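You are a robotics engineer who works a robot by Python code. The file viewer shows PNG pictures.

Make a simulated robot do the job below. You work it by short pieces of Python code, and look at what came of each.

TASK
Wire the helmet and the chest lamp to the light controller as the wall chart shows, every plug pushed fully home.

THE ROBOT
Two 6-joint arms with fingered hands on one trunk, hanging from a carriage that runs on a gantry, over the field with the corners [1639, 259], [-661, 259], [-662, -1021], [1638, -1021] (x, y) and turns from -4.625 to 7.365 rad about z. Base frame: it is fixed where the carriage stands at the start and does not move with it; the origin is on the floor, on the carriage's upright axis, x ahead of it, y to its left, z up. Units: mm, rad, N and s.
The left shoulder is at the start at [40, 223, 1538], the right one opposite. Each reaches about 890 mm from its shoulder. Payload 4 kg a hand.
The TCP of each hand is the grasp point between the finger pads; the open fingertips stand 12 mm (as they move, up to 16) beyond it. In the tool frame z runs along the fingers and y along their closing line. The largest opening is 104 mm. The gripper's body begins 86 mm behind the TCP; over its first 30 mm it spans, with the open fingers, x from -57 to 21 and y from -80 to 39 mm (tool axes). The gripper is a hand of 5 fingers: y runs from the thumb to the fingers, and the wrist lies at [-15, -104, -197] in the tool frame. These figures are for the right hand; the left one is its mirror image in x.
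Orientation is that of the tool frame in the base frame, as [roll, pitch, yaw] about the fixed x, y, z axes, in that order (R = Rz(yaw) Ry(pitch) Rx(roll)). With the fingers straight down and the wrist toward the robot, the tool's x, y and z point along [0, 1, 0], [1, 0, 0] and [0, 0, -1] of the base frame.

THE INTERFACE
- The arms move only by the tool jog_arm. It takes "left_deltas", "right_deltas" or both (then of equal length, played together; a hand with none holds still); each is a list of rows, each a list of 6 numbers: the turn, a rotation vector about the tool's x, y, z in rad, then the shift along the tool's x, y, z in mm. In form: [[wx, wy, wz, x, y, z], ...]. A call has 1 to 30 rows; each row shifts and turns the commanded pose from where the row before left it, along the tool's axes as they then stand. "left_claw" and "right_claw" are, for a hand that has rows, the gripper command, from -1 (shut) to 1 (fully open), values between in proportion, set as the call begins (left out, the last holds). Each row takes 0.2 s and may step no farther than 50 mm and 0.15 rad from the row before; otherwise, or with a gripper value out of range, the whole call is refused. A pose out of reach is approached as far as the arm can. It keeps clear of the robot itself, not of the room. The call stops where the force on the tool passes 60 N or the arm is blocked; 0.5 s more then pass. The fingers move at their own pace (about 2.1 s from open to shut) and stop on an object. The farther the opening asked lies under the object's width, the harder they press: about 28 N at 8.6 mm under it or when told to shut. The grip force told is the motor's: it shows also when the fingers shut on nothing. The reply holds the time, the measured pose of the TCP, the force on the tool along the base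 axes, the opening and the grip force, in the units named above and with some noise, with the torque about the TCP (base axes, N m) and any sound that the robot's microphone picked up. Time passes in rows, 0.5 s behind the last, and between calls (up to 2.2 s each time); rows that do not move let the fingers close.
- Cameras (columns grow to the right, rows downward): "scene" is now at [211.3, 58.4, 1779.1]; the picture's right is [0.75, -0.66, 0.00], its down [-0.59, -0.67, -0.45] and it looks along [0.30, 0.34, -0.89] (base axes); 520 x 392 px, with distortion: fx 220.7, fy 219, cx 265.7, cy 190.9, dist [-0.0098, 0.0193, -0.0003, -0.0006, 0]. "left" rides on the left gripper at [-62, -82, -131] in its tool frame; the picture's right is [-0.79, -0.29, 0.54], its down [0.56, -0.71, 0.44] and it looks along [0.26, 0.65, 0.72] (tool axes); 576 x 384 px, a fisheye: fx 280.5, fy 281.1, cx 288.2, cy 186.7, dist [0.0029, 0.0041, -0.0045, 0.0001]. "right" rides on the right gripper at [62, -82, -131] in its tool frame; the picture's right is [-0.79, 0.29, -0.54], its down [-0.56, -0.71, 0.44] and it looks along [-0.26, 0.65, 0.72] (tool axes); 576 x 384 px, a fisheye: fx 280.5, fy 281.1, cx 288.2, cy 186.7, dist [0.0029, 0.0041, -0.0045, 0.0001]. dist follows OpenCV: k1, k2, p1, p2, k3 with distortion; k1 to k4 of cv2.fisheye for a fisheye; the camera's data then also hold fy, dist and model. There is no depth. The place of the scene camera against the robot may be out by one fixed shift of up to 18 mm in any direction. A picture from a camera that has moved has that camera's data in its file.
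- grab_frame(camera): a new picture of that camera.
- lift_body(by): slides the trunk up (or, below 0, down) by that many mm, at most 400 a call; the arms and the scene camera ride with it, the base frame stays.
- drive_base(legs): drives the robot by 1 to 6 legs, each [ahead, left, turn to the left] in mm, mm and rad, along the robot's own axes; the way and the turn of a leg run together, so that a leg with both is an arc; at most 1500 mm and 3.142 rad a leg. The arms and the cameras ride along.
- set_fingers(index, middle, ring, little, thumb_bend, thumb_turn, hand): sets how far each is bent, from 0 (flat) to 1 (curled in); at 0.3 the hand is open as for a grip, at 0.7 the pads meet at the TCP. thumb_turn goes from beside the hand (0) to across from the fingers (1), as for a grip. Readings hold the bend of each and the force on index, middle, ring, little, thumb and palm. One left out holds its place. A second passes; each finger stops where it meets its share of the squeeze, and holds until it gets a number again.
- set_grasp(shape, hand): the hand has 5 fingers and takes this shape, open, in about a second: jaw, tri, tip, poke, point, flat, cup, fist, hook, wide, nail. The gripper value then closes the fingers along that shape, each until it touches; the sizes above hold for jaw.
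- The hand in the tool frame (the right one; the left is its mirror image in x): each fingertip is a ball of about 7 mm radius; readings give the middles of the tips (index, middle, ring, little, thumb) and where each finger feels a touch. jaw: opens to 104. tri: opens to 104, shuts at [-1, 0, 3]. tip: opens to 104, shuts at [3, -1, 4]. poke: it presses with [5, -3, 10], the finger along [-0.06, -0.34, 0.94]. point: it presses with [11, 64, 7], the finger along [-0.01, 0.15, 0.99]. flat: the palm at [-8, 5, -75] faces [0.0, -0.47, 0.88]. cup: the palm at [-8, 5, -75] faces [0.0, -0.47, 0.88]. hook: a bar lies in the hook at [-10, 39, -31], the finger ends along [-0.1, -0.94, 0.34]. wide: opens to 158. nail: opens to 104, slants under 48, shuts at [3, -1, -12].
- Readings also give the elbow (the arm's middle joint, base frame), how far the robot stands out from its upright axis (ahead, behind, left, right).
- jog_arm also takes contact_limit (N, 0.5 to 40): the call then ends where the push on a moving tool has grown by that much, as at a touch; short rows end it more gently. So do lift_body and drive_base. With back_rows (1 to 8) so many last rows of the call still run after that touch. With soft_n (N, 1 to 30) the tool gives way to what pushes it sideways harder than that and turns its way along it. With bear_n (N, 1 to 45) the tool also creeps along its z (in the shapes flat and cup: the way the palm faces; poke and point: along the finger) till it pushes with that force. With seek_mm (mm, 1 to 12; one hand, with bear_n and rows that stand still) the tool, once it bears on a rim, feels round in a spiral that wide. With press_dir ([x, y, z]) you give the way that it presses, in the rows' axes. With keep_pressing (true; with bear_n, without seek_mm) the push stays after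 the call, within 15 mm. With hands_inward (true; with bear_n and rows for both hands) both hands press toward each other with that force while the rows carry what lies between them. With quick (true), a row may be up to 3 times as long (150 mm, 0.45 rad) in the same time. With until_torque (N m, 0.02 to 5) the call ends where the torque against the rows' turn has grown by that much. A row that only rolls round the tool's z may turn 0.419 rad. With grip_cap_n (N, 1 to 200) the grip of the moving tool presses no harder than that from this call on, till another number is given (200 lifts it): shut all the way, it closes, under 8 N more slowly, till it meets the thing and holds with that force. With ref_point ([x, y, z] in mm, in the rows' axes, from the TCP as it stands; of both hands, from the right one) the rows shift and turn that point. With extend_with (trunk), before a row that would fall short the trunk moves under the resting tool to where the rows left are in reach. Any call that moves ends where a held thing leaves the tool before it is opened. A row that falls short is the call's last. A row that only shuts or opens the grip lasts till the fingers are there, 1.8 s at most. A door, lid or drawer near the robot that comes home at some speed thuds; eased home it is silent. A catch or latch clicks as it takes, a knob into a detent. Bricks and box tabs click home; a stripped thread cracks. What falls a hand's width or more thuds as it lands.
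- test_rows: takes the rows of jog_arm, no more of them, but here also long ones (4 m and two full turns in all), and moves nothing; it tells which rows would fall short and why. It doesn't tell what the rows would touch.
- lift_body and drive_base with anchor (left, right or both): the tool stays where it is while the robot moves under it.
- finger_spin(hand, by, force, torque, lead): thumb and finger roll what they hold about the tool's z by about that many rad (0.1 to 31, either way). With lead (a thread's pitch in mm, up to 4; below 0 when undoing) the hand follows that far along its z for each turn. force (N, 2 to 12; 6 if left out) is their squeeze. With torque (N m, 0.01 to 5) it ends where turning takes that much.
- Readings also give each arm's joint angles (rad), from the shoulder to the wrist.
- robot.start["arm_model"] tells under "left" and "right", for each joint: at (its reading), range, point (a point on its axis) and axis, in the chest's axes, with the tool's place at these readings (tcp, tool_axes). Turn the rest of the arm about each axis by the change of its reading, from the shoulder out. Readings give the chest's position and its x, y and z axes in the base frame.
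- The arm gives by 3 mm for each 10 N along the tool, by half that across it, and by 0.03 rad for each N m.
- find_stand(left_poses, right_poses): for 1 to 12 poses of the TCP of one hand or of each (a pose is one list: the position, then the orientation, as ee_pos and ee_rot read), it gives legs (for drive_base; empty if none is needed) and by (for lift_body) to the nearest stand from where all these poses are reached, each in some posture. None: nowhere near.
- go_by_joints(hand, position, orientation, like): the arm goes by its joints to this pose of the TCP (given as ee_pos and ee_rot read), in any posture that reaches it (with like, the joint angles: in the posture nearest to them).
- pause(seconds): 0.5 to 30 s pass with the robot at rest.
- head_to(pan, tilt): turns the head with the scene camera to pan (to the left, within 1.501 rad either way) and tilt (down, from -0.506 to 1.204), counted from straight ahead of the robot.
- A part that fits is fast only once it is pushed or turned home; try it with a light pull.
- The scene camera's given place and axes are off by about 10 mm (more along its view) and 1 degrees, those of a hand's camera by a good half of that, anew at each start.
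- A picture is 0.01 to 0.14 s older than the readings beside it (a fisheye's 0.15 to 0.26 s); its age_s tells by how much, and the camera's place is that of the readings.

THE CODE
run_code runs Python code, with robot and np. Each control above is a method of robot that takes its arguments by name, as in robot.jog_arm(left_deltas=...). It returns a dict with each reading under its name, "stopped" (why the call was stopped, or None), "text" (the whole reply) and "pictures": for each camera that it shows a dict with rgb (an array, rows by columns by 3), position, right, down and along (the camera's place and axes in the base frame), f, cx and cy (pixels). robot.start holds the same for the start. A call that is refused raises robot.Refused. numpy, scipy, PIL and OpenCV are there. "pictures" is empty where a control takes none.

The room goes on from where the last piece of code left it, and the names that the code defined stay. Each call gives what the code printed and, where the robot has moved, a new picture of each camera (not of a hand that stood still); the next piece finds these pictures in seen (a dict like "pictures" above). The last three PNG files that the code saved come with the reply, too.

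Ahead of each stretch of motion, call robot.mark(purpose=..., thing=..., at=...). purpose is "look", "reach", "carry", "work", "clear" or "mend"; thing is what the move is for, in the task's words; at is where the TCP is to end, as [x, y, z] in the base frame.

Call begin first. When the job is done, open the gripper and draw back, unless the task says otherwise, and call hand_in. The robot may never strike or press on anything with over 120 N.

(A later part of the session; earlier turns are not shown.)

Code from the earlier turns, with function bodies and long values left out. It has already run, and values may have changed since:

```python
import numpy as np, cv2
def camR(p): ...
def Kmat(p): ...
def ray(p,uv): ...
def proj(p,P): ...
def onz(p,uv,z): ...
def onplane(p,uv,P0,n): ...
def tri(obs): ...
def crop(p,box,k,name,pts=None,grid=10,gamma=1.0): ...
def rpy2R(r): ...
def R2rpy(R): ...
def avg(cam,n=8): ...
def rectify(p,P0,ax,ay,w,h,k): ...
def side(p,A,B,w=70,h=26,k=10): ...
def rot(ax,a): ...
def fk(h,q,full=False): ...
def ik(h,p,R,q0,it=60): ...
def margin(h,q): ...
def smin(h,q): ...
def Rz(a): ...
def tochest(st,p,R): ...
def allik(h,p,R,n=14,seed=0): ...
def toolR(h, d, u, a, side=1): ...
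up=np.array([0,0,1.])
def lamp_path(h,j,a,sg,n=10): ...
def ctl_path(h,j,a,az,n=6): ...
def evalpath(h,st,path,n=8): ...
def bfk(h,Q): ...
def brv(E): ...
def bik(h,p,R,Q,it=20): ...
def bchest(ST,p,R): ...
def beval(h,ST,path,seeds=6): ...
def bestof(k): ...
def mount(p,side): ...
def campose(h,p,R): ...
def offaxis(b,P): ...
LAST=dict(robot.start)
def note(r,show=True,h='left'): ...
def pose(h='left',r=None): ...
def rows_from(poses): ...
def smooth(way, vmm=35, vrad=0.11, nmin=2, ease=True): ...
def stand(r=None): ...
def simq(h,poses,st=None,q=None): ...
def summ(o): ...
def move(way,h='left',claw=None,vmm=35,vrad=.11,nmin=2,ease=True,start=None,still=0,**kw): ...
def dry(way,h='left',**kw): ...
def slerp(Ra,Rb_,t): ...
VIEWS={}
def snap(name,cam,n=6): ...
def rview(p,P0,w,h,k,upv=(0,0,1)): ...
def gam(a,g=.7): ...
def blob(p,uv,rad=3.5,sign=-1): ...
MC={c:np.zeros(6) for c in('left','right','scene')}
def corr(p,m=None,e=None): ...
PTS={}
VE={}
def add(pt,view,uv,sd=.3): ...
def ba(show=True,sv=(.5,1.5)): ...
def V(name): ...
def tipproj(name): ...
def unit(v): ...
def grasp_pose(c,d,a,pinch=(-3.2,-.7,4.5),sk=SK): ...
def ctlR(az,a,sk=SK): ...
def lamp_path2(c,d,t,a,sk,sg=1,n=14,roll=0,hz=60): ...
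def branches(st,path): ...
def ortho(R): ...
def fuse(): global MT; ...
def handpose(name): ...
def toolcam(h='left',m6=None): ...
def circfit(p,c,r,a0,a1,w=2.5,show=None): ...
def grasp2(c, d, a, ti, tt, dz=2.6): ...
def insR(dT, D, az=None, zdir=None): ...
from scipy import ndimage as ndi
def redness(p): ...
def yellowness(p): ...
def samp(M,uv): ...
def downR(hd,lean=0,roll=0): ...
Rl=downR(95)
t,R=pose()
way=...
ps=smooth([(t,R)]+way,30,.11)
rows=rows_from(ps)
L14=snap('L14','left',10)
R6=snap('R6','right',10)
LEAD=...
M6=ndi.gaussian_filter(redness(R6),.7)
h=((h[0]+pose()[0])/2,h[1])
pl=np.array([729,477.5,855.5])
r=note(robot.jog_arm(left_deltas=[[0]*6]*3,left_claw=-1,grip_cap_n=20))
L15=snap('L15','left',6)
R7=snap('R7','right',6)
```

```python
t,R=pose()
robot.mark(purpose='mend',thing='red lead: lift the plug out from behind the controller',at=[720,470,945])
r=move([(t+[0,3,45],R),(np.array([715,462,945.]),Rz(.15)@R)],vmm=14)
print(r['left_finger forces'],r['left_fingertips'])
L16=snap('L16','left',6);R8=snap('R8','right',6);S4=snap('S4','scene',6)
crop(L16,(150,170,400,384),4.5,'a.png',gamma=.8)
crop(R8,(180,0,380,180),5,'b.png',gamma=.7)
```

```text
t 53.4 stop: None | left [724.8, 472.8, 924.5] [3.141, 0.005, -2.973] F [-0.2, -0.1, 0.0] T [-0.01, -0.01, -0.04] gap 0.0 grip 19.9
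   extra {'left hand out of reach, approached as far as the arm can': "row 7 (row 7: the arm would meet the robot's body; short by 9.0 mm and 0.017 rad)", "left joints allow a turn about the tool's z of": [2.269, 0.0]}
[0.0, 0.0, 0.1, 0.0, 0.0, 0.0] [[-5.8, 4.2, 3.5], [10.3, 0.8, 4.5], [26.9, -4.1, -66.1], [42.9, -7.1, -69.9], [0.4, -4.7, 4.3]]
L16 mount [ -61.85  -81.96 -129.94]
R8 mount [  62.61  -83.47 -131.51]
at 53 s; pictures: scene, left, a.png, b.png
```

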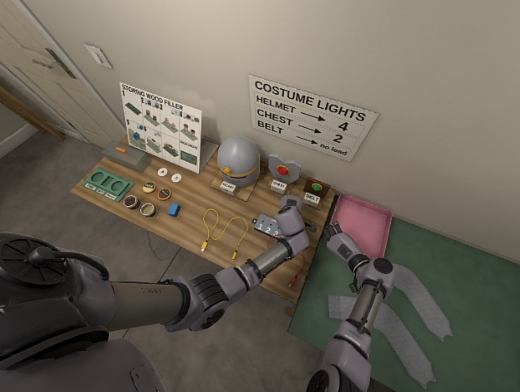

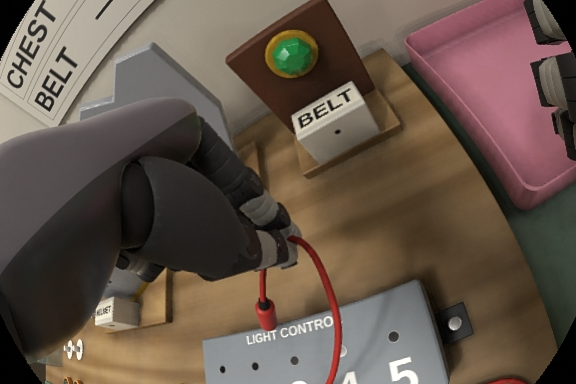

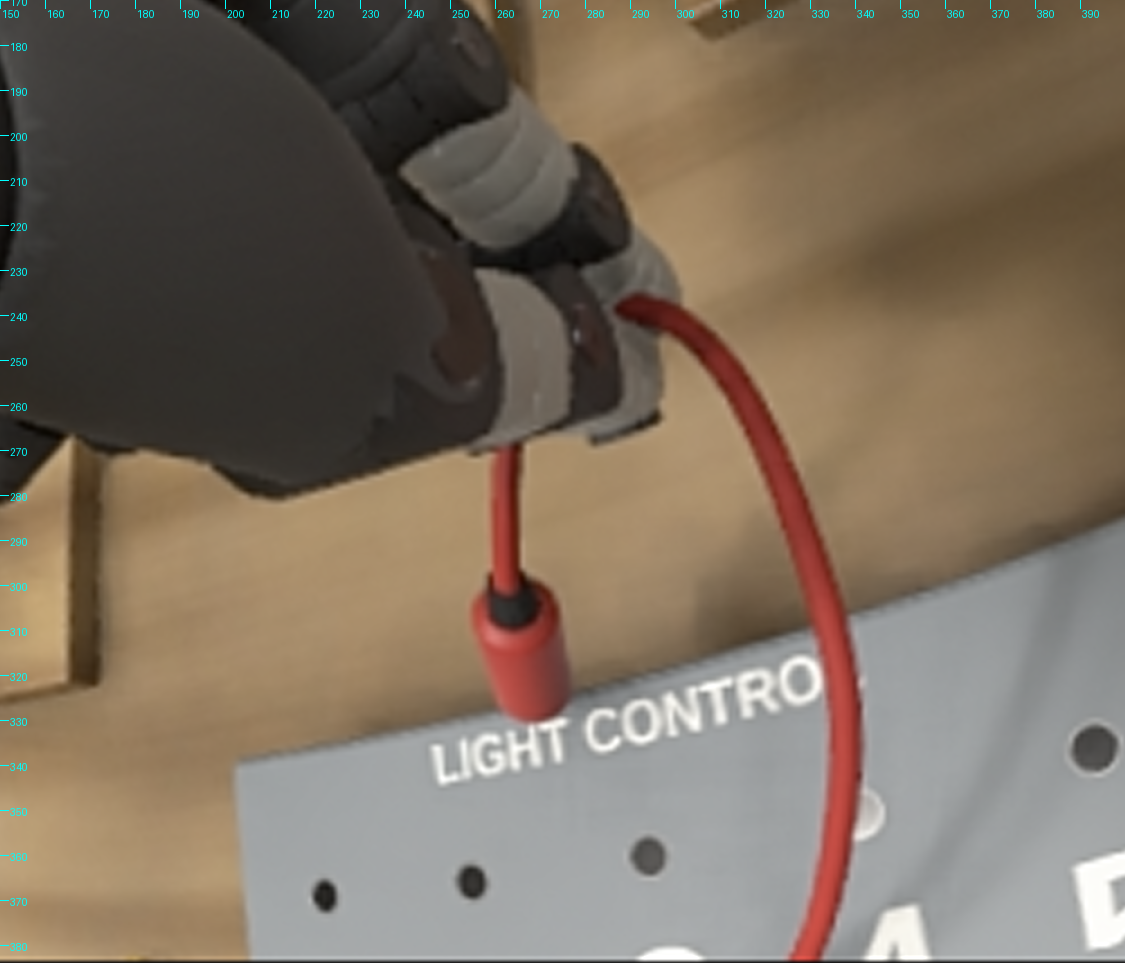

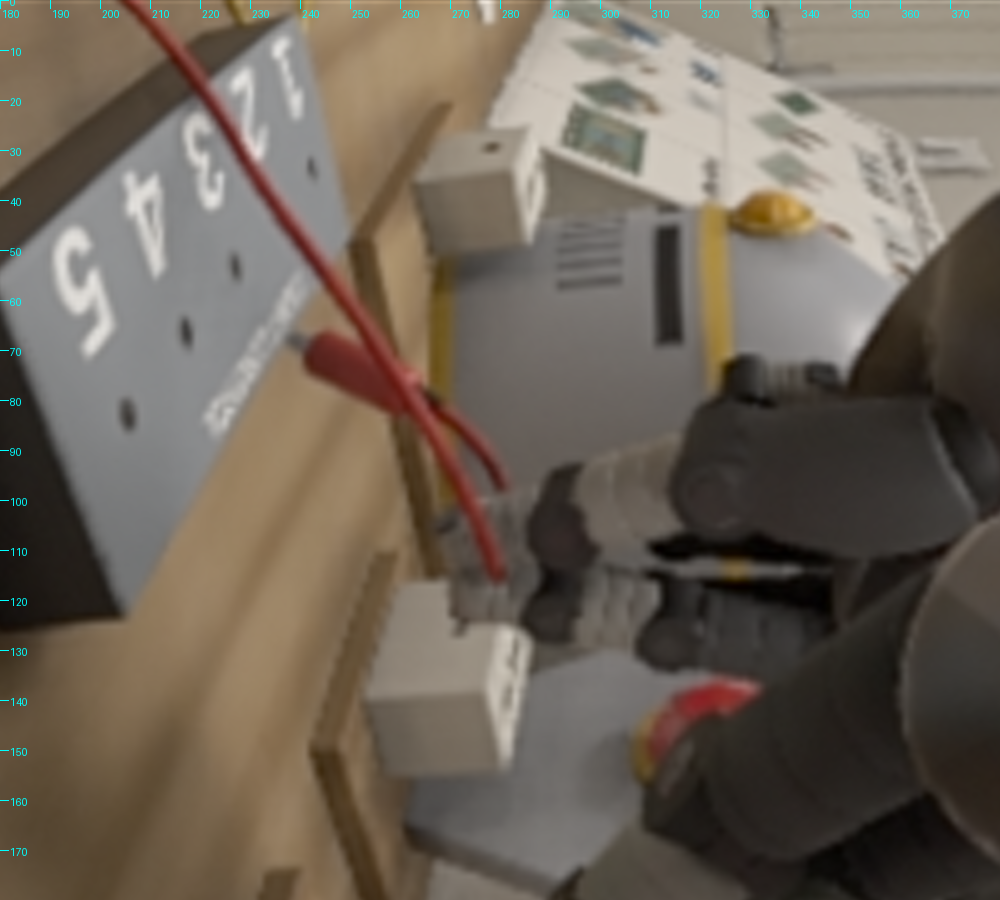

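```python
fuse()
for n,uv,rad in[('h5',(393.2,336.2),6),('h3',(294.3,360.2),6),('h2',(254.9,366),5.5),('h1',(222.2,369),5)]: add(n,'L16',blob(L16,uv,rad),.3)
add('belt','L16',blob(L16,(338.5,131.5),4),.25)
ba(show=False,sv=(.7,1.6));print(VE['L16'],VE['L14'])
VE['R8']=VE['R6']
a=tri([(V('L16'),(263.7,304)),(V('R8'),(265,79))]);b=tri([(V('L16'),(268,322)),(V('R8'),(242,70))]);print(a,b,unit(b[0]-a[0]),pose()[0],LAST['left_joint angles'])
t,R=pose()
for hd,roll,tg in((165,-.45,[635,340,868]),(165,-.3,[635,340,868]),(150,-.4,[640,340,868]),(175,-.5,[630,340,868])):
    R2_=downR(hd,0,roll);tg=np.array(tg,float)
    way=[(np.array([695,455,950.]),downR(112,0,-.2)),(tg+[10,-40,75],R2_),(tg+[3,-25,35],R2_),(tg,R2_)]
    o=simq('left',smooth([(t,R)]+way));print(hd,roll,'min q2',min(x[3][1] for x in o),'wrist',tg+R2_@[15,-104,-197],'cam',tg+R2_@toolcam()['position']);dry(way)
```

```text
[-0.08  0.53  0.8  -1.14 -0.98 -0.95] [-1.91 -0.86 -2.49  1.77  0.14  5.85]
(array([697.47, 445.98, 907.56]), [0.6, 0.6]) (array([676.82, 440.82, 876.77]), [0.9, 0.9]) [-0.55 -0.14 -0.82] [724.8 472.8 924.5] [0.161, -0.199, 0.0, 1.138, -0.721, -0.84, 0.923]
165 -0.45 min q2 -0.40143 wrist [ 804.34  279.1  1000.15] cam [769.66 365.91 942.62]
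ok False margin 0.0 sing 0.42 maxdq 0.24 q end [ 0.28 -0.28  0.38 -1.28 -1.53  2.54]
16 left hand would fall short: row 1, 2, 3, 4, 5, 6, 7, 8, 9, 10, 11, 12, 13, 14, 15, 16 (row 1: the arm would meet the robot's body; short by 5.0 mm and 0.035 rad; no clear posture reaches the last pose from here; it does with the tool turned by [-0.07, -0.244, 0.0] rad about the base axes; with extend_with the robot looks for a place from which the rows are in reach)
left fingertips at the last pose, as now bent (base frame): [[631.0, 348.0, 865.0], [629.0, 332.0, 864.0], [659.0, 306.0, 925.0], [659.0, 290.0, 927.0], [637.0, 339.0, 861.0]]
165 -0.3 min q2 -0.40143 wrist [ 783.32  284.73 1025.47] cam [757.55 369.15 960.22]
ok False margin 0.0 sing 0.75 maxdq 0.19 q end [ 0.15 -0.28  0.7  -1.2  -1.46  2.34]
16 left hand would fall short: row 1, 2, 3, 4, 5, 6, 7, 8, 9, 10, 11, 12 (row 1: the arm would meet the robot's body; short by 5.0 mm and 0.035 rad; another posture of the arm reaches the last pose; with extend_with the robot looks for a place from which the rows are in reach)
left fingertips at the last pose, as now bent (base frame): [[631.0, 348.0, 865.0], [630.0, 332.0, 864.0], [650.0, 309.0, 929.0], [650.0, 292.0, 932.0], [638.0, 339.0, 862.0]]
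150 -0.4 min q2 -0.40143 wrist [ 781.89  240.76 1008.95] cam [773.41 332.11 948.69]
ok False margin 0.0 sing 0.76 maxdq 0.19 q end [ 0.06 -0.28  0.72 -1.46 -1.34  2.31]
14 left hand would fall short: row 1, 2, 3, 4, 5, 6, 7, 8, 9, 10 (row 1: the arm would meet the robot's body; short by 5.0 mm and 0.035 rad; no clear posture reaches the last pose from here; it does with the tool turned by [-0.122, -0.227, 0.0] rad about the base axes; with extend_with the robot looks for a place from which the rows are in reach)
left fingertips at the last pose, as now bent (base frame): [[637.0, 349.0, 865.0], [632.0, 333.0, 864.0], [651.0, 303.0, 926.0], [647.0, 287.0, 929.0], [641.0, 339.0, 862.0]]
175 -0.5 min q2 -0.3909750909375001 wrist [813.7  308.87 991.02] cam [761.68 388.59 936.36]
ok False margin 0.0 sing 0.03 maxdq 0.47 q end [ 0.55 -0.27  0.03 -1.08 -1.58  2.81]
18 left hand would fall short: row 1, 2, 3, 4, 5, 6, 7, 8, 9, 10, 11, 12, 13, 14, 15, 16, 17, 18 (row 1: the arm would meet the robot's body; short by 5.0 mm and 0.035 rad; another posture of the arm reaches the last pose; with extend_with the robot looks for a place from which the rows are in reach)
left fingertips at the last pose, as now bent (base frame): [[624.0, 348.0, 866.0], [625.0, 331.0, 864.0], [662.0, 311.0, 923.0], [665.0, 295.0, 925.0], [631.0, 340.0, 861.0]]
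at 53 s; pictures: scene
```

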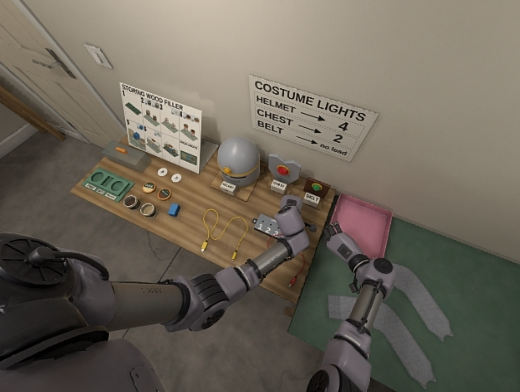

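```python
for hd,roll,tg in((168,.3,[618,343,864]),(168,.45,[618,343,864])):
    R2_=downR(hd,0,roll);tg=np.array(tg,float)
    way=[(np.array([695,465,948.]),downR(103,0,.15)),(np.array([640,390,950.]),downR(135,0,roll)),(tg+[0,-25,70],R2_),(tg+[0,-18,35],R2_),(tg,R2_)]
    o=simq('left',smooth([(t,R)]+way));print(hd,roll,'min q2',min(x[3][1] for x in o),'wrist',tg+R2_@[15,-104,-197],'cam',tg+R2_@toolcam()['position']);dry(way)
```

```text
168 0.3 min q2 -0.20166947772180566 wrist [ 655.12  319.77 1082.94] cam [ 668.99  393.38 1002.69]
ok True margin 0.2 sing 0.92 maxdq 0.15 q end [-0.03 -0.13  1.29 -0.48 -1.36  1.9 ]
17 every row is in reach
left fingertips at the last pose, as now bent (base frame): [[616.0, 350.0, 858.0], [615.0, 334.0, 859.0], [596.0, 321.0, 928.0], [595.0, 305.0, 932.0], [623.0, 342.0, 861.0]]
168 0.45 min q2 -0.20166947772180566 wrist [ 622.67  326.67 1086.62] cam [ 648.28  397.78 1007.02]
ok True margin 0.2 sing 0.92 maxdq 0.15 q end [-0.05 -0.07  1.37 -0.26 -1.36  1.83]
17 every row is in reach
left fingertips at the last pose, as now bent (base frame): [[617.0, 350.0, 858.0], [616.0, 334.0, 859.0], [587.0, 323.0, 924.0], [585.0, 307.0, 929.0], [623.0, 342.0, 862.0]]
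at 53 s; pictures: scene
```

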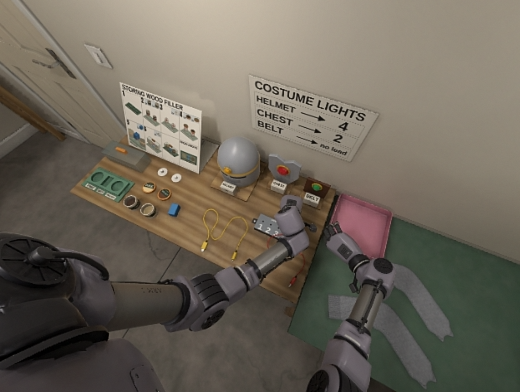

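```python
R2_=downR(168,0,.3);tg=np.array([618,343,862.])
way=[(np.array([695,465,948.]),downR(103,0,.15)),(np.array([640,385,950.]),downR(138,0,.3)),(tg+[0,-25,65],R2_),(tg+[0,-20,35],R2_),(tg,R2_)]
robot.mark(purpose='mend',thing='red lead: lay the plug in front of the controller',at=tg.tolist())
r=move(way,vmm=20,vrad=.1)
print(r['left_finger forces'])
L17=snap('L17','left',6);S5=snap('S5','scene',6)
crop(L17,(60,150,420,384),3.5,'a.png',gamma=.8)
crop(S5,(190,190,330,300),8,'b.png',gamma=.8)
```

```text
t 57.6 stop: None | left [617.0, 345.3, 860.8] [-2.847, -0.004, -1.78] F [0.7, 0.5, 0.3] T [-0.01, 0.03, 0.02] gap 0.0 grip 19.6
   extra {"left joints allow a turn about the tool's z of": [4.538, -1.396]}
[0.0, 0.1, 0.1, 0.0, 0.0, 0.1]
L17 mount [ -61.42  -84.04 -131.51]
at 58 s; pictures: scene, left, a.png, b.png
```

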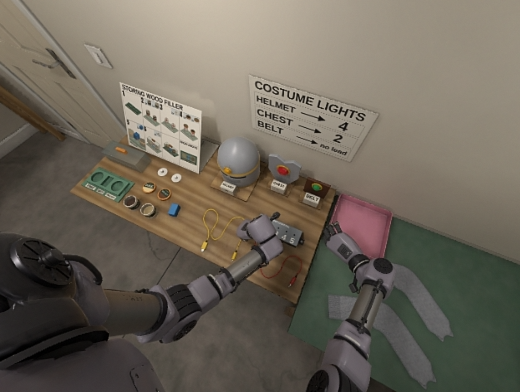

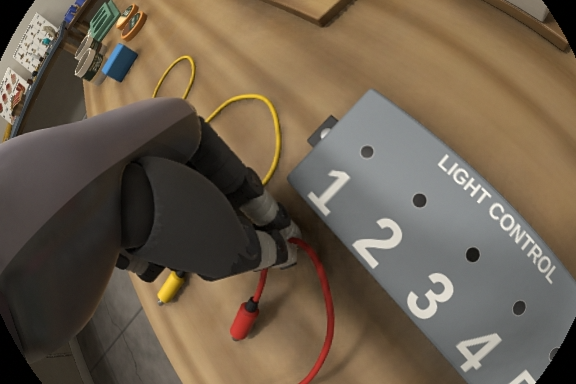

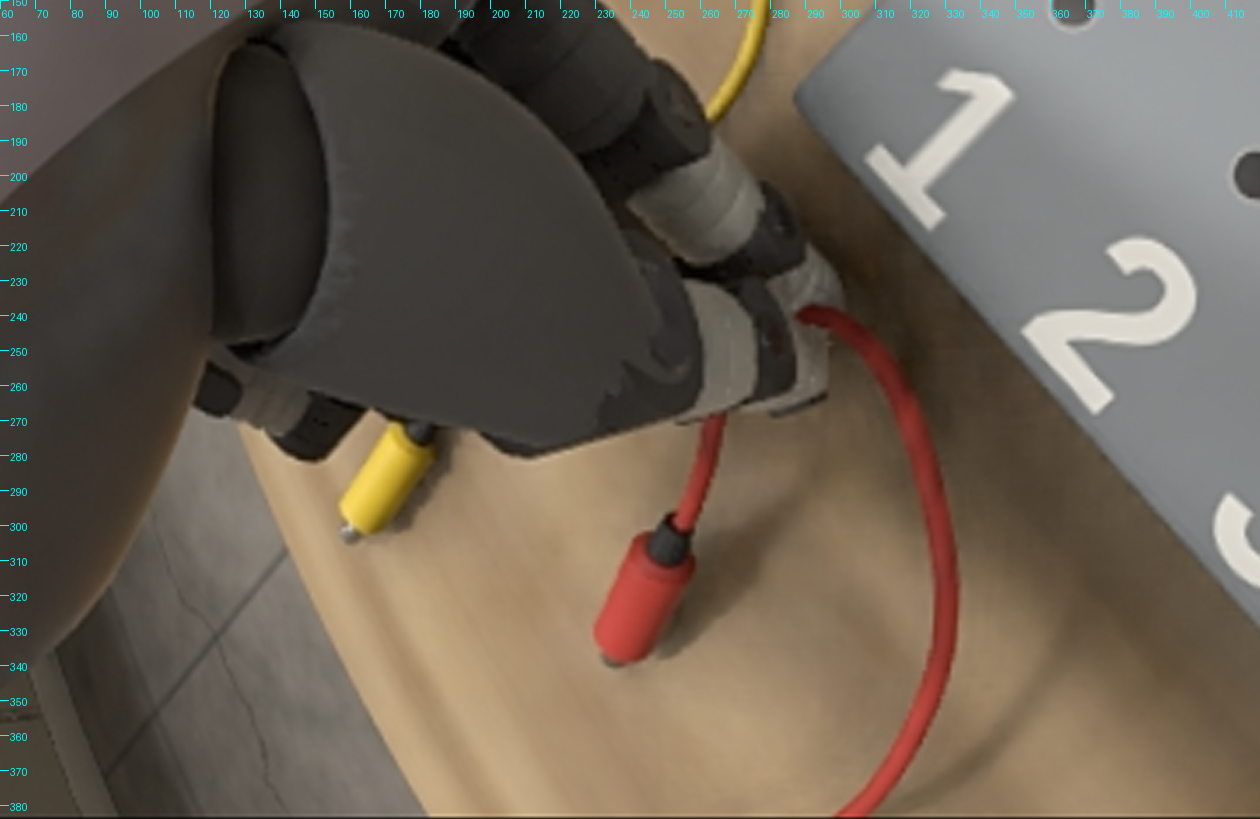

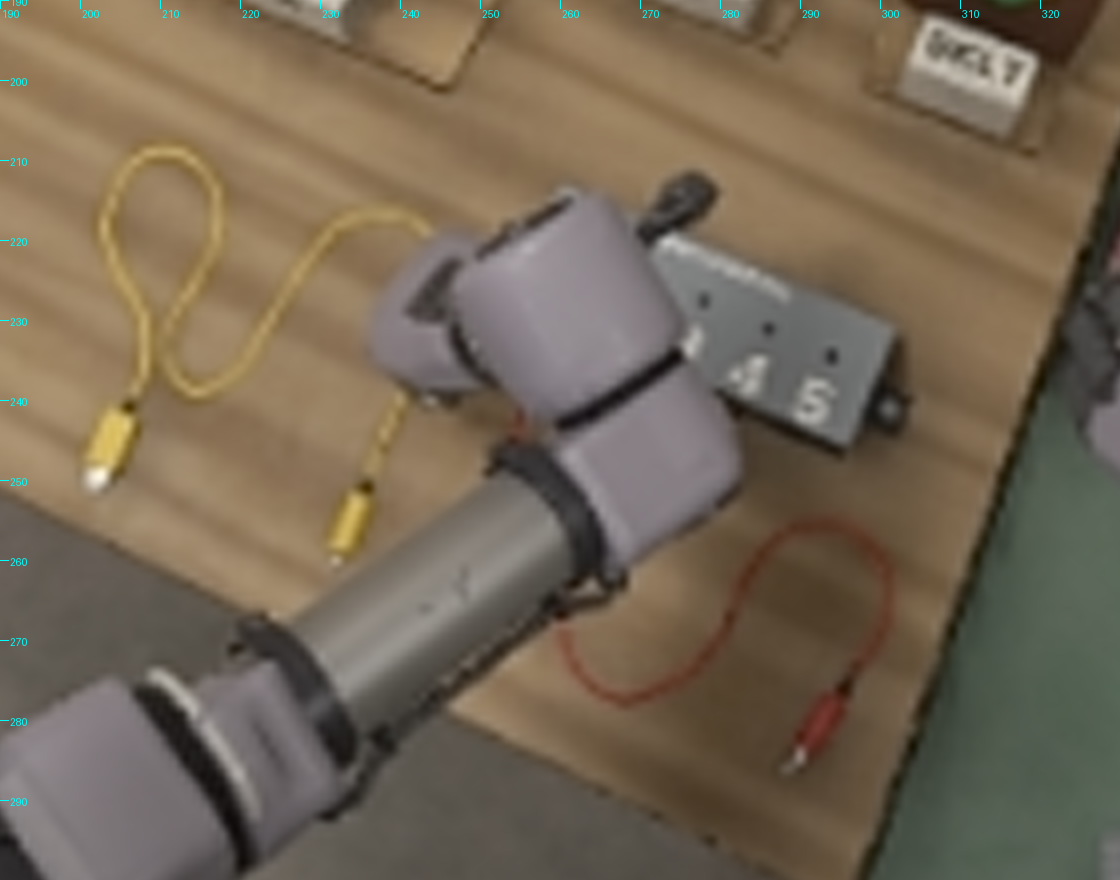

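```python
for n,uv,rad in[('h1',(367,152),7),('h2',(419.5,200.7),7.5),('h3',(473,255),7.5),('h4',(519.3,307.7),7)]: add(n,'L17',blob(L17,uv,rad),.3)
add('ctrl_fL','L17',(286,177.5),.8);add('yA_tip','L17',(160.3,303),.8)
fuse();ba(show=False,sv=(.7,1.6));print(VE['L17'],MC['left'],PTS['h2'])
print(onz(V('L17'),(235,339),844.5),[onz(V('L17'),(251,306),z) for z in(850,860,870)])
t,R=pose()
robot.mark(purpose='clear',thing='red lead',at=[617,343,930])
r=move([(t+[0,2,-6],R)],vmm=4,ease=False)
r=note(robot.jog_arm(left_deltas=[[0]*6]*2,left_claw=-.4))
L18=snap('L18','left',6)
crop(L18,(60,150,420,384),3.5,'a.png',gamma=.8)
```

```text
[-1.39  0.23 -0.08 -0.45 -1.88  0.57] [3.69 3.24 9.94 5.35 3.2  2.32] [654.48 411.39 869.7 ]
[638.73 267.27 844.5 ] [array([629.72, 297.88, 850.  ]), array([632.36, 304.35, 860.  ]), array([635.01, 310.82, 870.  ])]
t 58.4 stop: None | left [618.1, 346.4, 855.2] [-2.847, -0.003, -1.782] F [0.0, 1.4, 1.0] T [0.0, 0.0, 0.0] gap 0.0 grip 19.5
   extra {"left joints allow a turn about the tool's z of": [4.363, -1.396]}
t 59.5 stop: None | left [617.7, 346.9, 857.6] [-2.849, 0.0, -1.78] F [1.7, -1.1, 5.1] T [0.01, 0.07, -0.04] gap 33.6 grip 0.1
   extra {'left_mean force': [0.57, -0.34, 1.29], 'left_touch': [[-8.2, 24.2, 11.2], [10.1, 21.9, 10.9], None, None, None], 'right_mean force': [0.19, -0.1, -0.16], "left joints allow a turn about the tool's z of": [4.363, -1.396]}
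L18 mount [ -62.29  -82.12 -130.25]
at 60 s; pictures: scene, left, a.png
```

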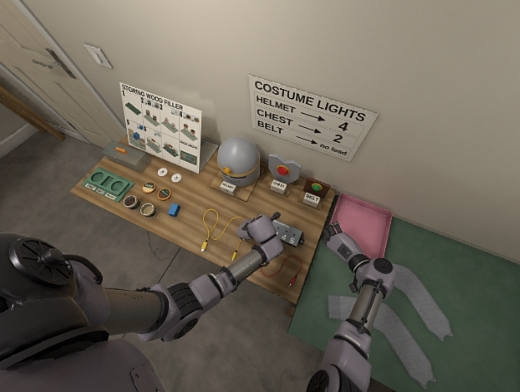

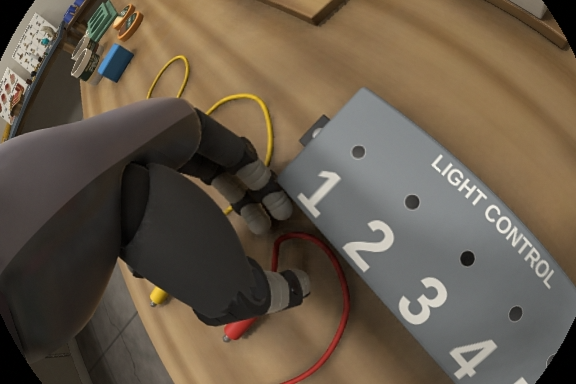

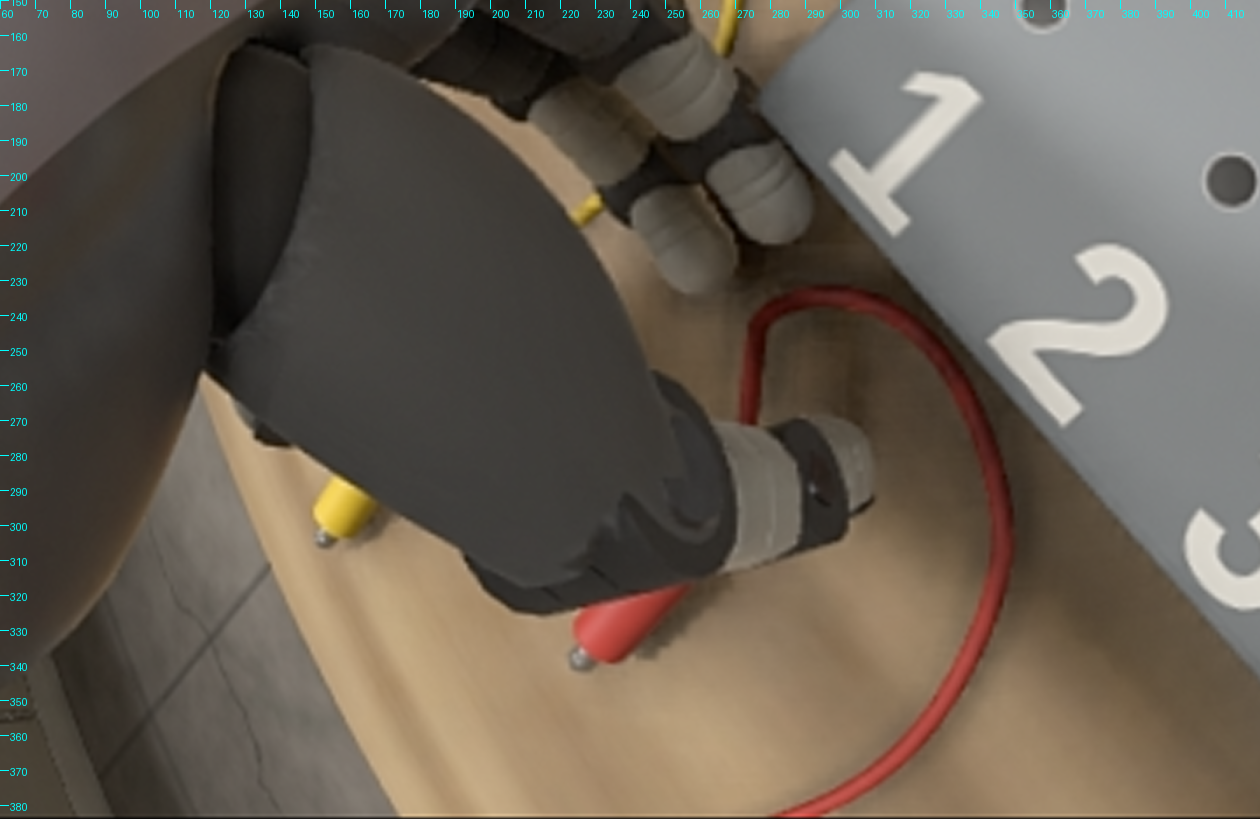

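```python
ZT=841.2
A=onz(V('L18'),(225.5,338),ZT+5.8);print(A)
d=unit([.27,-.96,0]);cB=A-24.5*d
t,R=pose()
gR=toolR('left',d,up,.5)@Rz(-np.radians(10))
hv=cB+[0,6,48]
way=[(t+[0,0,30],R),(np.array([615,325,925.]),downR(125,0,.2)),(np.array([622,305,925.]),downR(65,-.25,.05)),(hv,gR)]
o=simq('left',smooth([(t,R)]+way));summ(o);print(min(x[3][1] for x in o))
robot.mark(purpose='reach',thing='red lead, controller plug',at=[float(x) for x in hv])
r=move(way,vmm=25,vrad=.135)
r=note(robot.set_grasp(shape='nail',hand='left'));print(r['left_fingertips'],r['left_bend'])
L19=snap('L19','left',10)
crop(L19,(180,150,440,384),4.5,'a.png',gamma=.8)
```

```text
[637.24 271.29 847.  ]
ok True margin 0.22 sing 1.15 maxdq 0.13 q end [-0.09  0.27  1.47  1.01 -1.3  -0.75]
-0.18283319450696903
t 64.6 stop: None | left [629.6, 299.7, 893.2] [-3.056, 0.492, 2.035] F [-0.4, -0.5, 0.1] T [0.0, -0.05, -0.02] gap 31.2 grip 0.1
   extra {"left joints allow a turn about the tool's z of": [1.047, -3.491]}
t 65.5 stop: None | left [630.6, 302.0, 893.8] [-3.053, 0.492, 2.04] F [-0.2, 0.0, -0.5] T [0.02, -0.01, 0.02] gap 97.2 grip 0.1
[[-10.7, 55.9, 4.8], [10.2, -4.8, -43.4], [26.5, -7.6, -56.4], [42.3, -9.3, -62.0], [-0.7, -58.7, 1.6]] [0.31, 0.91, 0.95, 0.96, 0.34, 0.98]
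L19 mount [ -63.32  -82.29 -129.82]
at 66 s; pictures: scene, left, a.png
```

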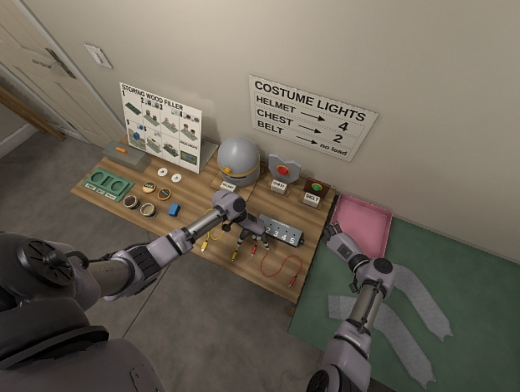

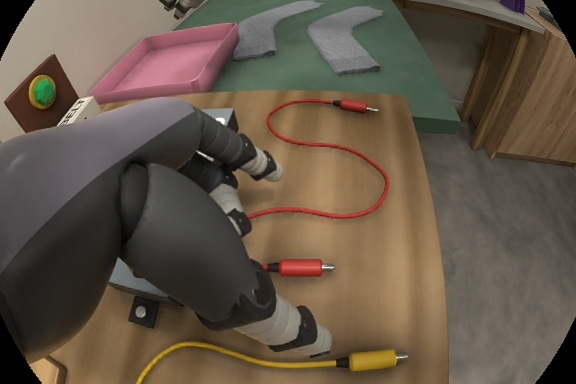

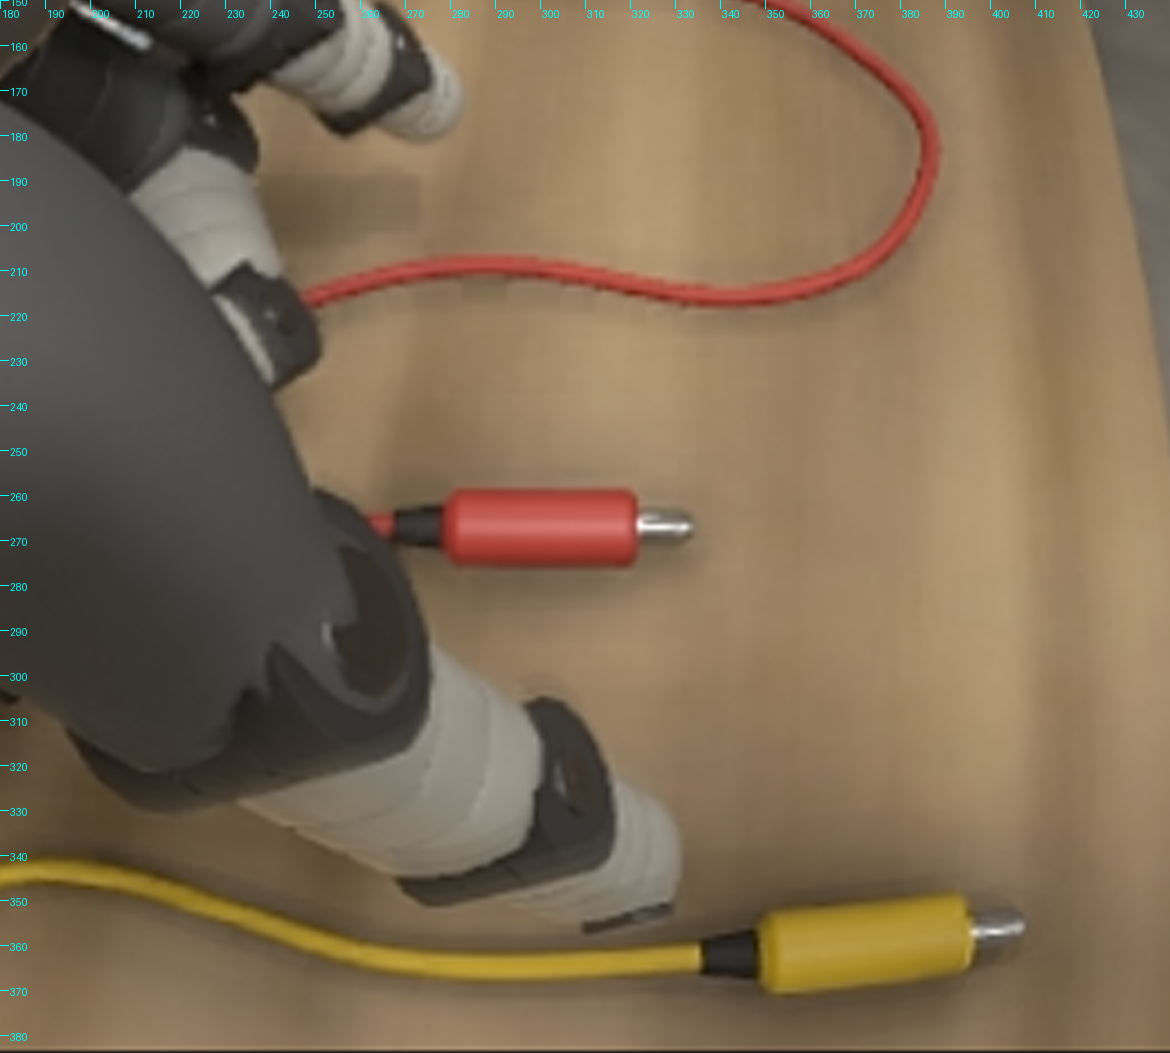

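```python
for n,uv in[('yA_tip',(407.6,355.5)),('yA_rel',(342,362)),('screwL',(142,312))]: add(n,'L19',uv,.6)
add('corner','L19',(405.5,95),.9)
fuse();ba(show=False,sv=(.7,1.6));print(VE['L19'],MC['left'])
A=onz(V('L19'),(334,267),ZT+5.8);B=onz(V('L19'),(273,266.8),ZT+5.8);d=unit(A-B);cB=A-24.5*d;print(A,B,np.linalg.norm(A-B),d,cB)
tc=toolcam()
for nm,uv,x in[('mid DIP',(243,221),3),('mid PIP',(227,181),2.5),('idx DIP',(271,165),-17.5),('idx PIP',(246,145),-18.5)]: print(nm,onplane(tc,uv,[x,0,0],[1,0,0]))
print(tri([(V('R8'),(312,128.5))]*1+[(V('L16'),(253,181))]))
crop(VIEWS['R8'],(255,60,390,160),8,'a.png',gamma=.6)
```

```text
[ 0.01 -0.15 -0.7  -0.22 -0.29  0.22] [3.58 3.24 9.85 5.42 2.95 2.41]
[636.85 267.99 847.  ] [633.55 310.99 847.  ] 43.12987232616479 [ 0.08 -1.    0.  ] [634.98 292.42 847.  ]
mid DIP [  3.     6.94 -24.73]
mid PIP [  2.5   31.3  -31.78]
idx DIP [-17.5   41.15 -12.63]
idx PIP [-18.5   37.09 -38.24]
(array([735.13, 490.57, 956.89]), [0.7, 0.7])
at 66 s; pictures: a.png
```

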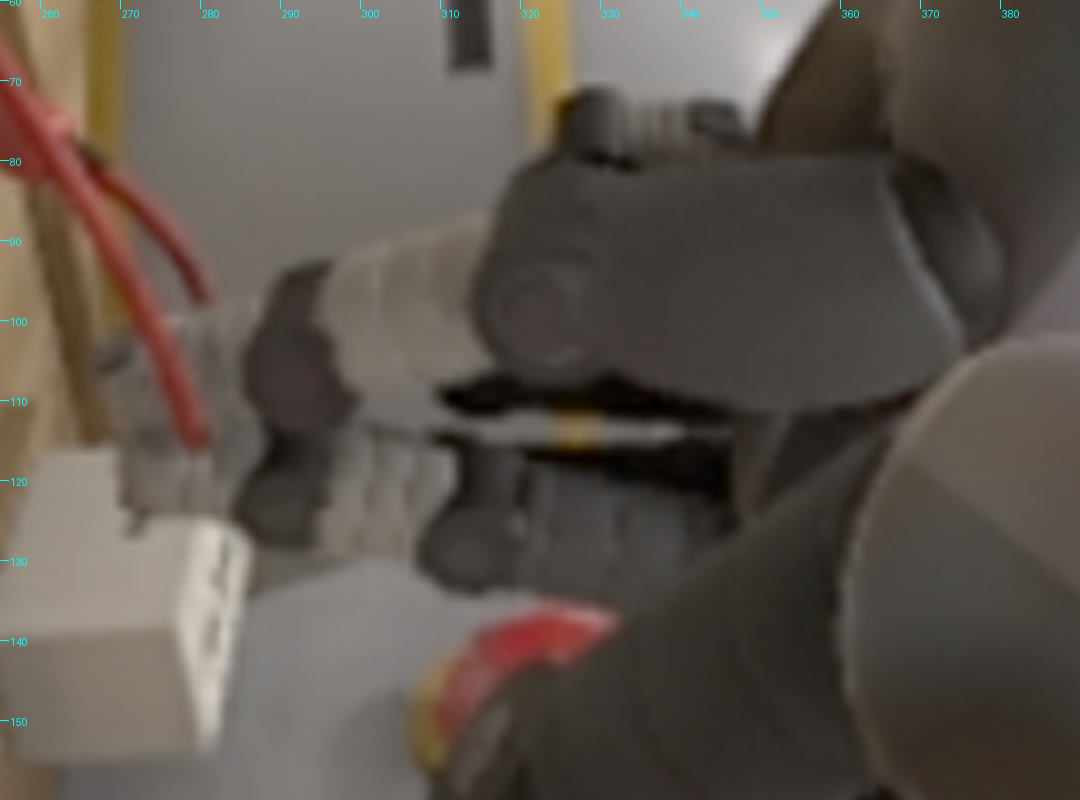

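```python
gR=toolR('left',d,up,.5)@Rz(-np.radians(10))
hv=cB-gR@np.array([-3.5,0,-3])+[0,0,22]
robot.mark(purpose='reach',thing='red lead, controller plug',at=[float(x) for x in hv-[0,0,20]])
r=move([(hv,gR)],start=handpose('L19'),claw=-.577,vmm=4,vrad=.04,nmin=8)
print(r['left_fingertips'],r['left_bend']);t,R=pose();print(t+np.array(r['left_fingertips'])[[0,4]]@R.T)
L20=snap('L20','left',10)
crop(L20,(200,170,380,330),6,'a.png',gamma=.8,pts=np.vstack([proj(toolcam(),L20['tips'][[0,4]]),proj(V('L20'),[A,B])]))
```

```text
t 68.0 stop: None | left [633.8, 294.4, 863.4] [-3.044, 0.499, 1.849] F [0.3, -0.3, -0.2] T [-0.01, 0.02, 0.01] gap 22.2 grip 0.1
   extra {"left joints allow a turn about the tool's z of": [0.698, -3.142]}
[[-7.5, 16.9, -12.5], [10.1, -4.4, -46.4], [26.5, -7.7, -54.6], [41.6, -10.1, -62.5], [-1.5, -18.5, -12.1]] [0.72, 0.93, 0.95, 0.96, 0.5, 1.0]
[[651.53 297.99 876.47]
 [615.77 294.77 876.27]]
L20 mount [ -62.38  -81.58 -130.19]
at 68 s; pictures: scene, left, a.png
```

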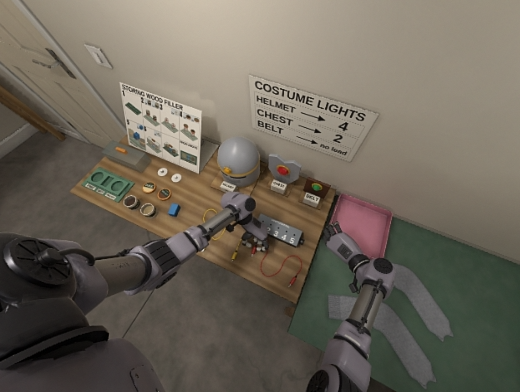

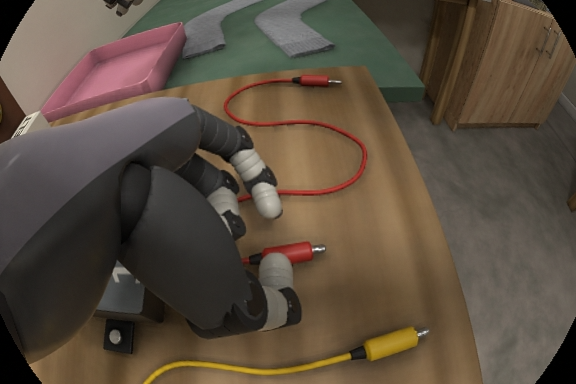

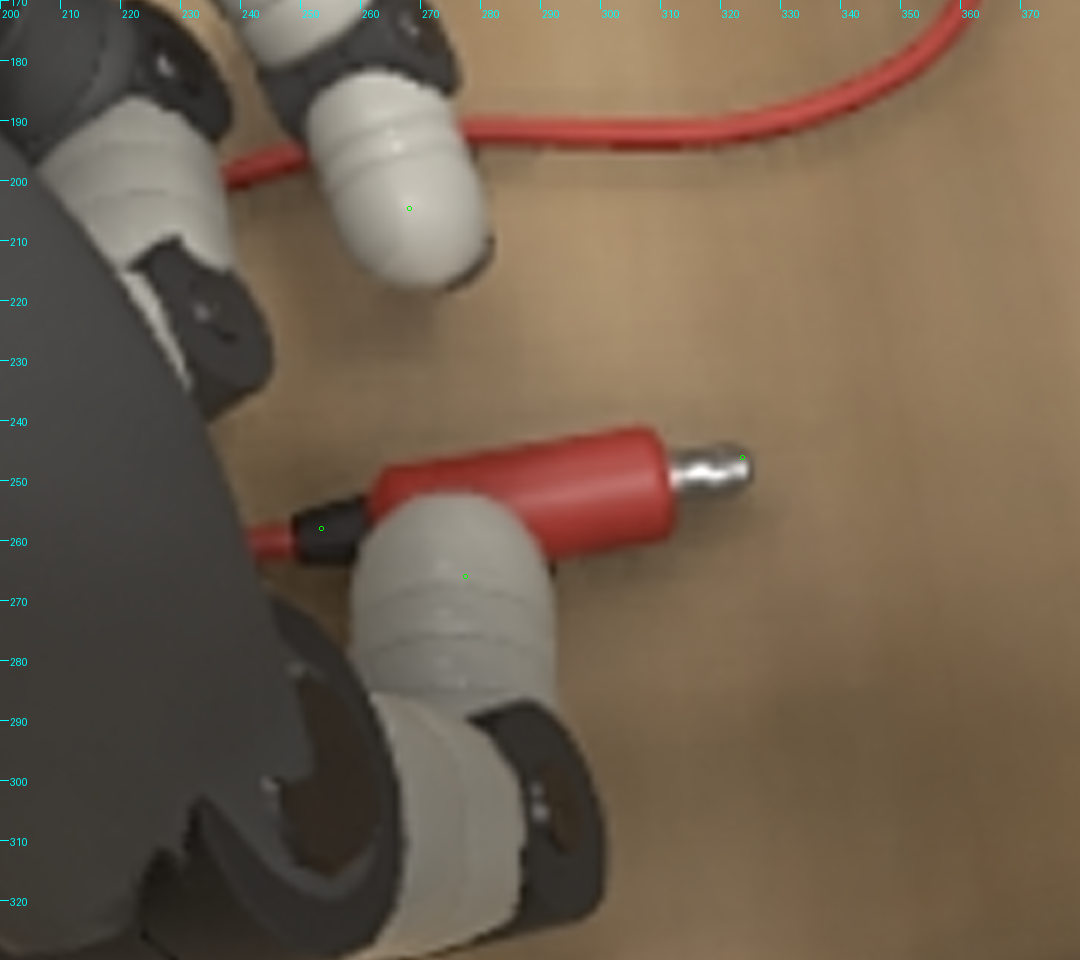

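```python
fuse()
A=onz(V('L20'),(325.4,248),ZT+5.8);B=onz(V('L20'),(255,258.3),ZT+5.8);print(A,B,unit(A-B));d=unit(A-B)
def nail_pose(c,d,a,sk,ti=(-7.2,14,-12.5),tt=(-1.2,-15,-12.2),zmid=6.5):
    R=toolR('left',d,up,a)@Rz(-sk);L=R@(np.array(ti)-np.array(tt));side=np.cross(up,unit(d))
    ang=np.arctan2(L[2],L@side);R=rot(d,-ang)@R
    if abs((R@(np.array(ti)-np.array(tt)))[2])>abs(L[2])+1e-6: R=rot(d,2*ang)@R
    mid=(np.array(ti)+np.array(tt))/2
    return np.array([c[0],c[1],ZT+zmid])-R@mid,R
gp,gR=nail_pose(A-28.5*d,d,.44,np.radians(4))
print(gp,R2rpy(gR),gp+L20['tips'][[0,4]]@gR.T,gp+gR@[10,5,-26])
ps=smooth([L20['tcp'],(gp+[0,0,7],gR)],7,.04,3,False)+[(gp+[0,0,z],gR) for z in(5,3.5,2,1,0,-1,-2,-3)]
r=note(robot.jog_arm(left_deltas=rows_from(ps),contact_limit=3))
print(r['left_finger forces'],r['left_fingertips']);t,R=pose();print(t+np.array(r['left_fingertips'])[[0,4]]@R.T)
L21=snap('L21','left',10)
crop(L21,(200,170,360,320),6,'a.png',gamma=.8,pts=proj(toolcam(),L21['tips'][[0,4]]))
```

```text
[635.48 267.35 847.  ] [633.17 310.4  847.  ] [ 0.05 -1.    0.  ]
[633.38 294.34 834.74] [-3.04  0.43  1.73] [[651.65 294.94 847.55]
 [615.76 296.03 848.07]] [637.83 315.02 853.54]
t 70.6 stop: stopped in row 10 (left hand): the force on the tool changed by as much as was asked; the commanded pose now lies on the row's line, as far along as the tool got | left [632.7, 292.6, 836.0] [-3.035, 0.421, 1.728] F [0.2, -1.0, 1.4] T [0.13, -0.01, -0.05] gap 22.2 grip 0.2
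   extra {'left_touch': [[-3.1, 13.7, -4.9], None, None, [55.1, 19.1, -63.9], None], "left joints allow a turn about the tool's z of": [0.524, -2.094], 'stopped in row 10 (left hand)': "the force on the tool changed by as much as was asked; the commanded pose now lies on the row's line, as far along as the tool got"}
[0.5, 0.1, 0.1, 2.0, 0.0, 0.2] [[-7.5, 16.9, -12.5], [10.1, -4.4, -46.4], [26.5, -7.7, -54.6], [41.6, -10.1, -62.5], [-1.5, -18.5, -12.1]]
[[651.   292.97 848.77]
 [615.12 294.22 849.39]]
L21 mount [ -61.29  -81.41 -131.4 ]
at 71 s; pictures: scene, left, a.png
```

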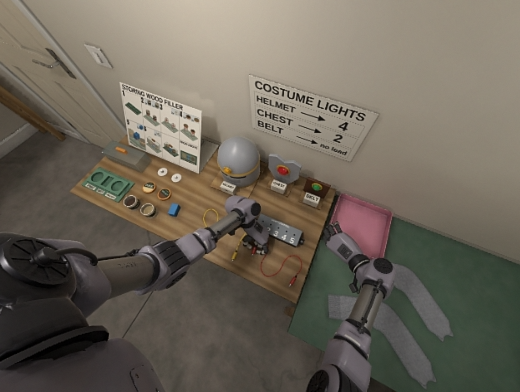

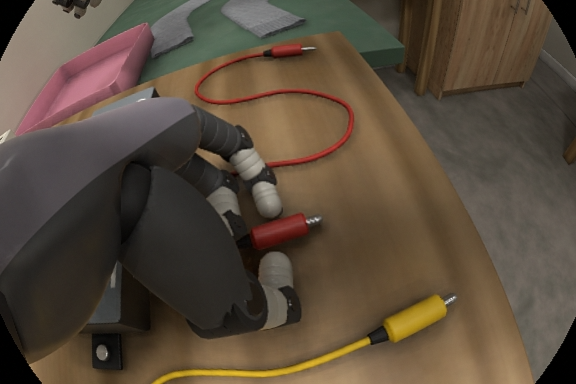

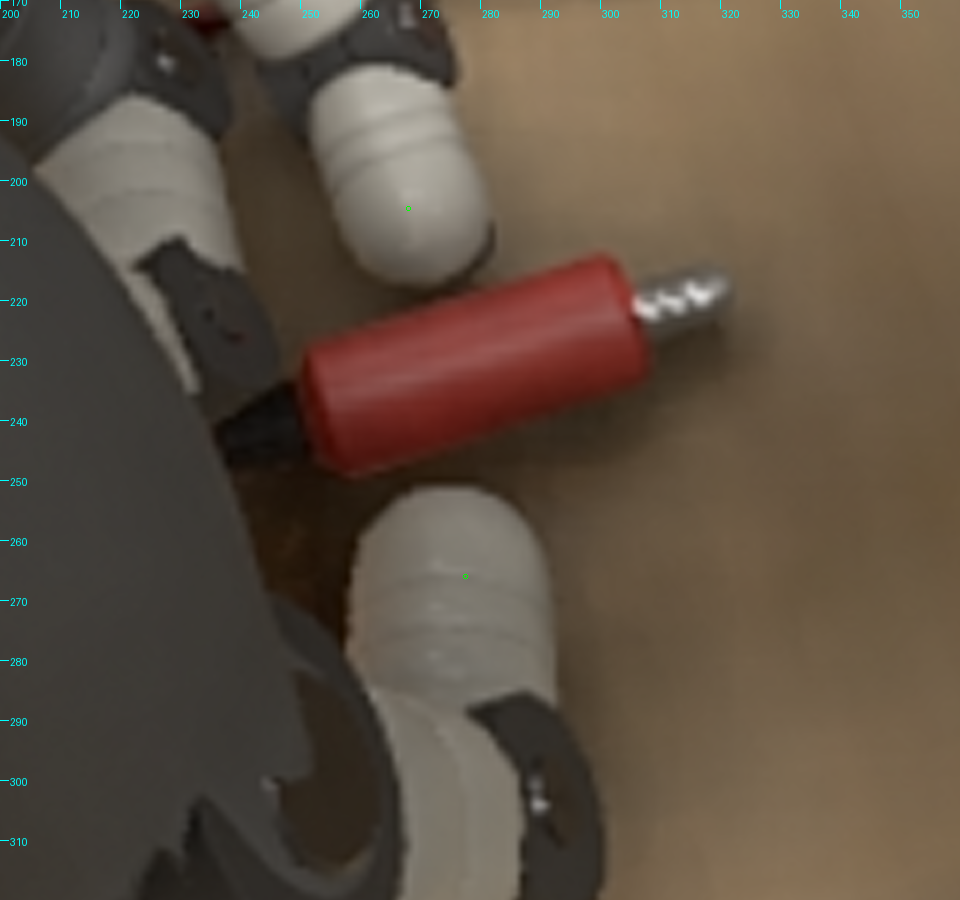

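```python
t,R=pose()
r=note(robot.jog_arm(left_deltas=[[0,0,0,*(R.T@[0,-.7,0])]]+[[0]*6]*5,left_claw=-1,grip_cap_n=6,bear_n=3,press_dir=(R.T@[0,0,-1]).tolist()))
print(r['left_finger forces'],r['left_fingertips'],r['left_bend']);t,R=pose();print(t+np.array(r['left_fingertips'])[[0,4]]@R.T)
L22=snap('L22','left',10)
crop(L22,(200,170,360,320),6,'a.png',gamma=.8,pts=proj(toolcam(),L22['tips'][[0,4]]))
```

```text
t 73.6 stop: None | left [633.3, 291.8, 835.1] [-3.037, 0.428, 1.728] F [-0.8, -1.1, 3.1] T [0.11, -0.01, 0.01] gap 7.2 grip 5.6
   extra {'left_mean force': [-0.13, -1.08, 3.61], 'left_touch': [[-4.8, 3.9, -11.8], None, None, [54.5, 17.5, -65.7], [0.3, -6.2, -11.6]], 'right_mean force': [-0.01, 0.09, -0.27], "left joints allow a turn about the tool's z of": [0.524, -2.094]}
[5.8, 0.1, 0.0, 1.0, 7.3, 0.0] [[-7.0, 8.0, -11.4], [10.7, -1.8, -56.7], [27.0, -5.3, -65.1], [42.7, -8.0, -69.8], [0.0, -13.2, -13.7]] [0.75, 1.0, 1.0, 1.0, 0.5, 1.0]
[[642.65 291.25 847.56]
 [620.77 296.12 848.75]]
L22 mount [ -60.56  -81.97 -131.05]
at 74 s; pictures: scene, left, a.png
```

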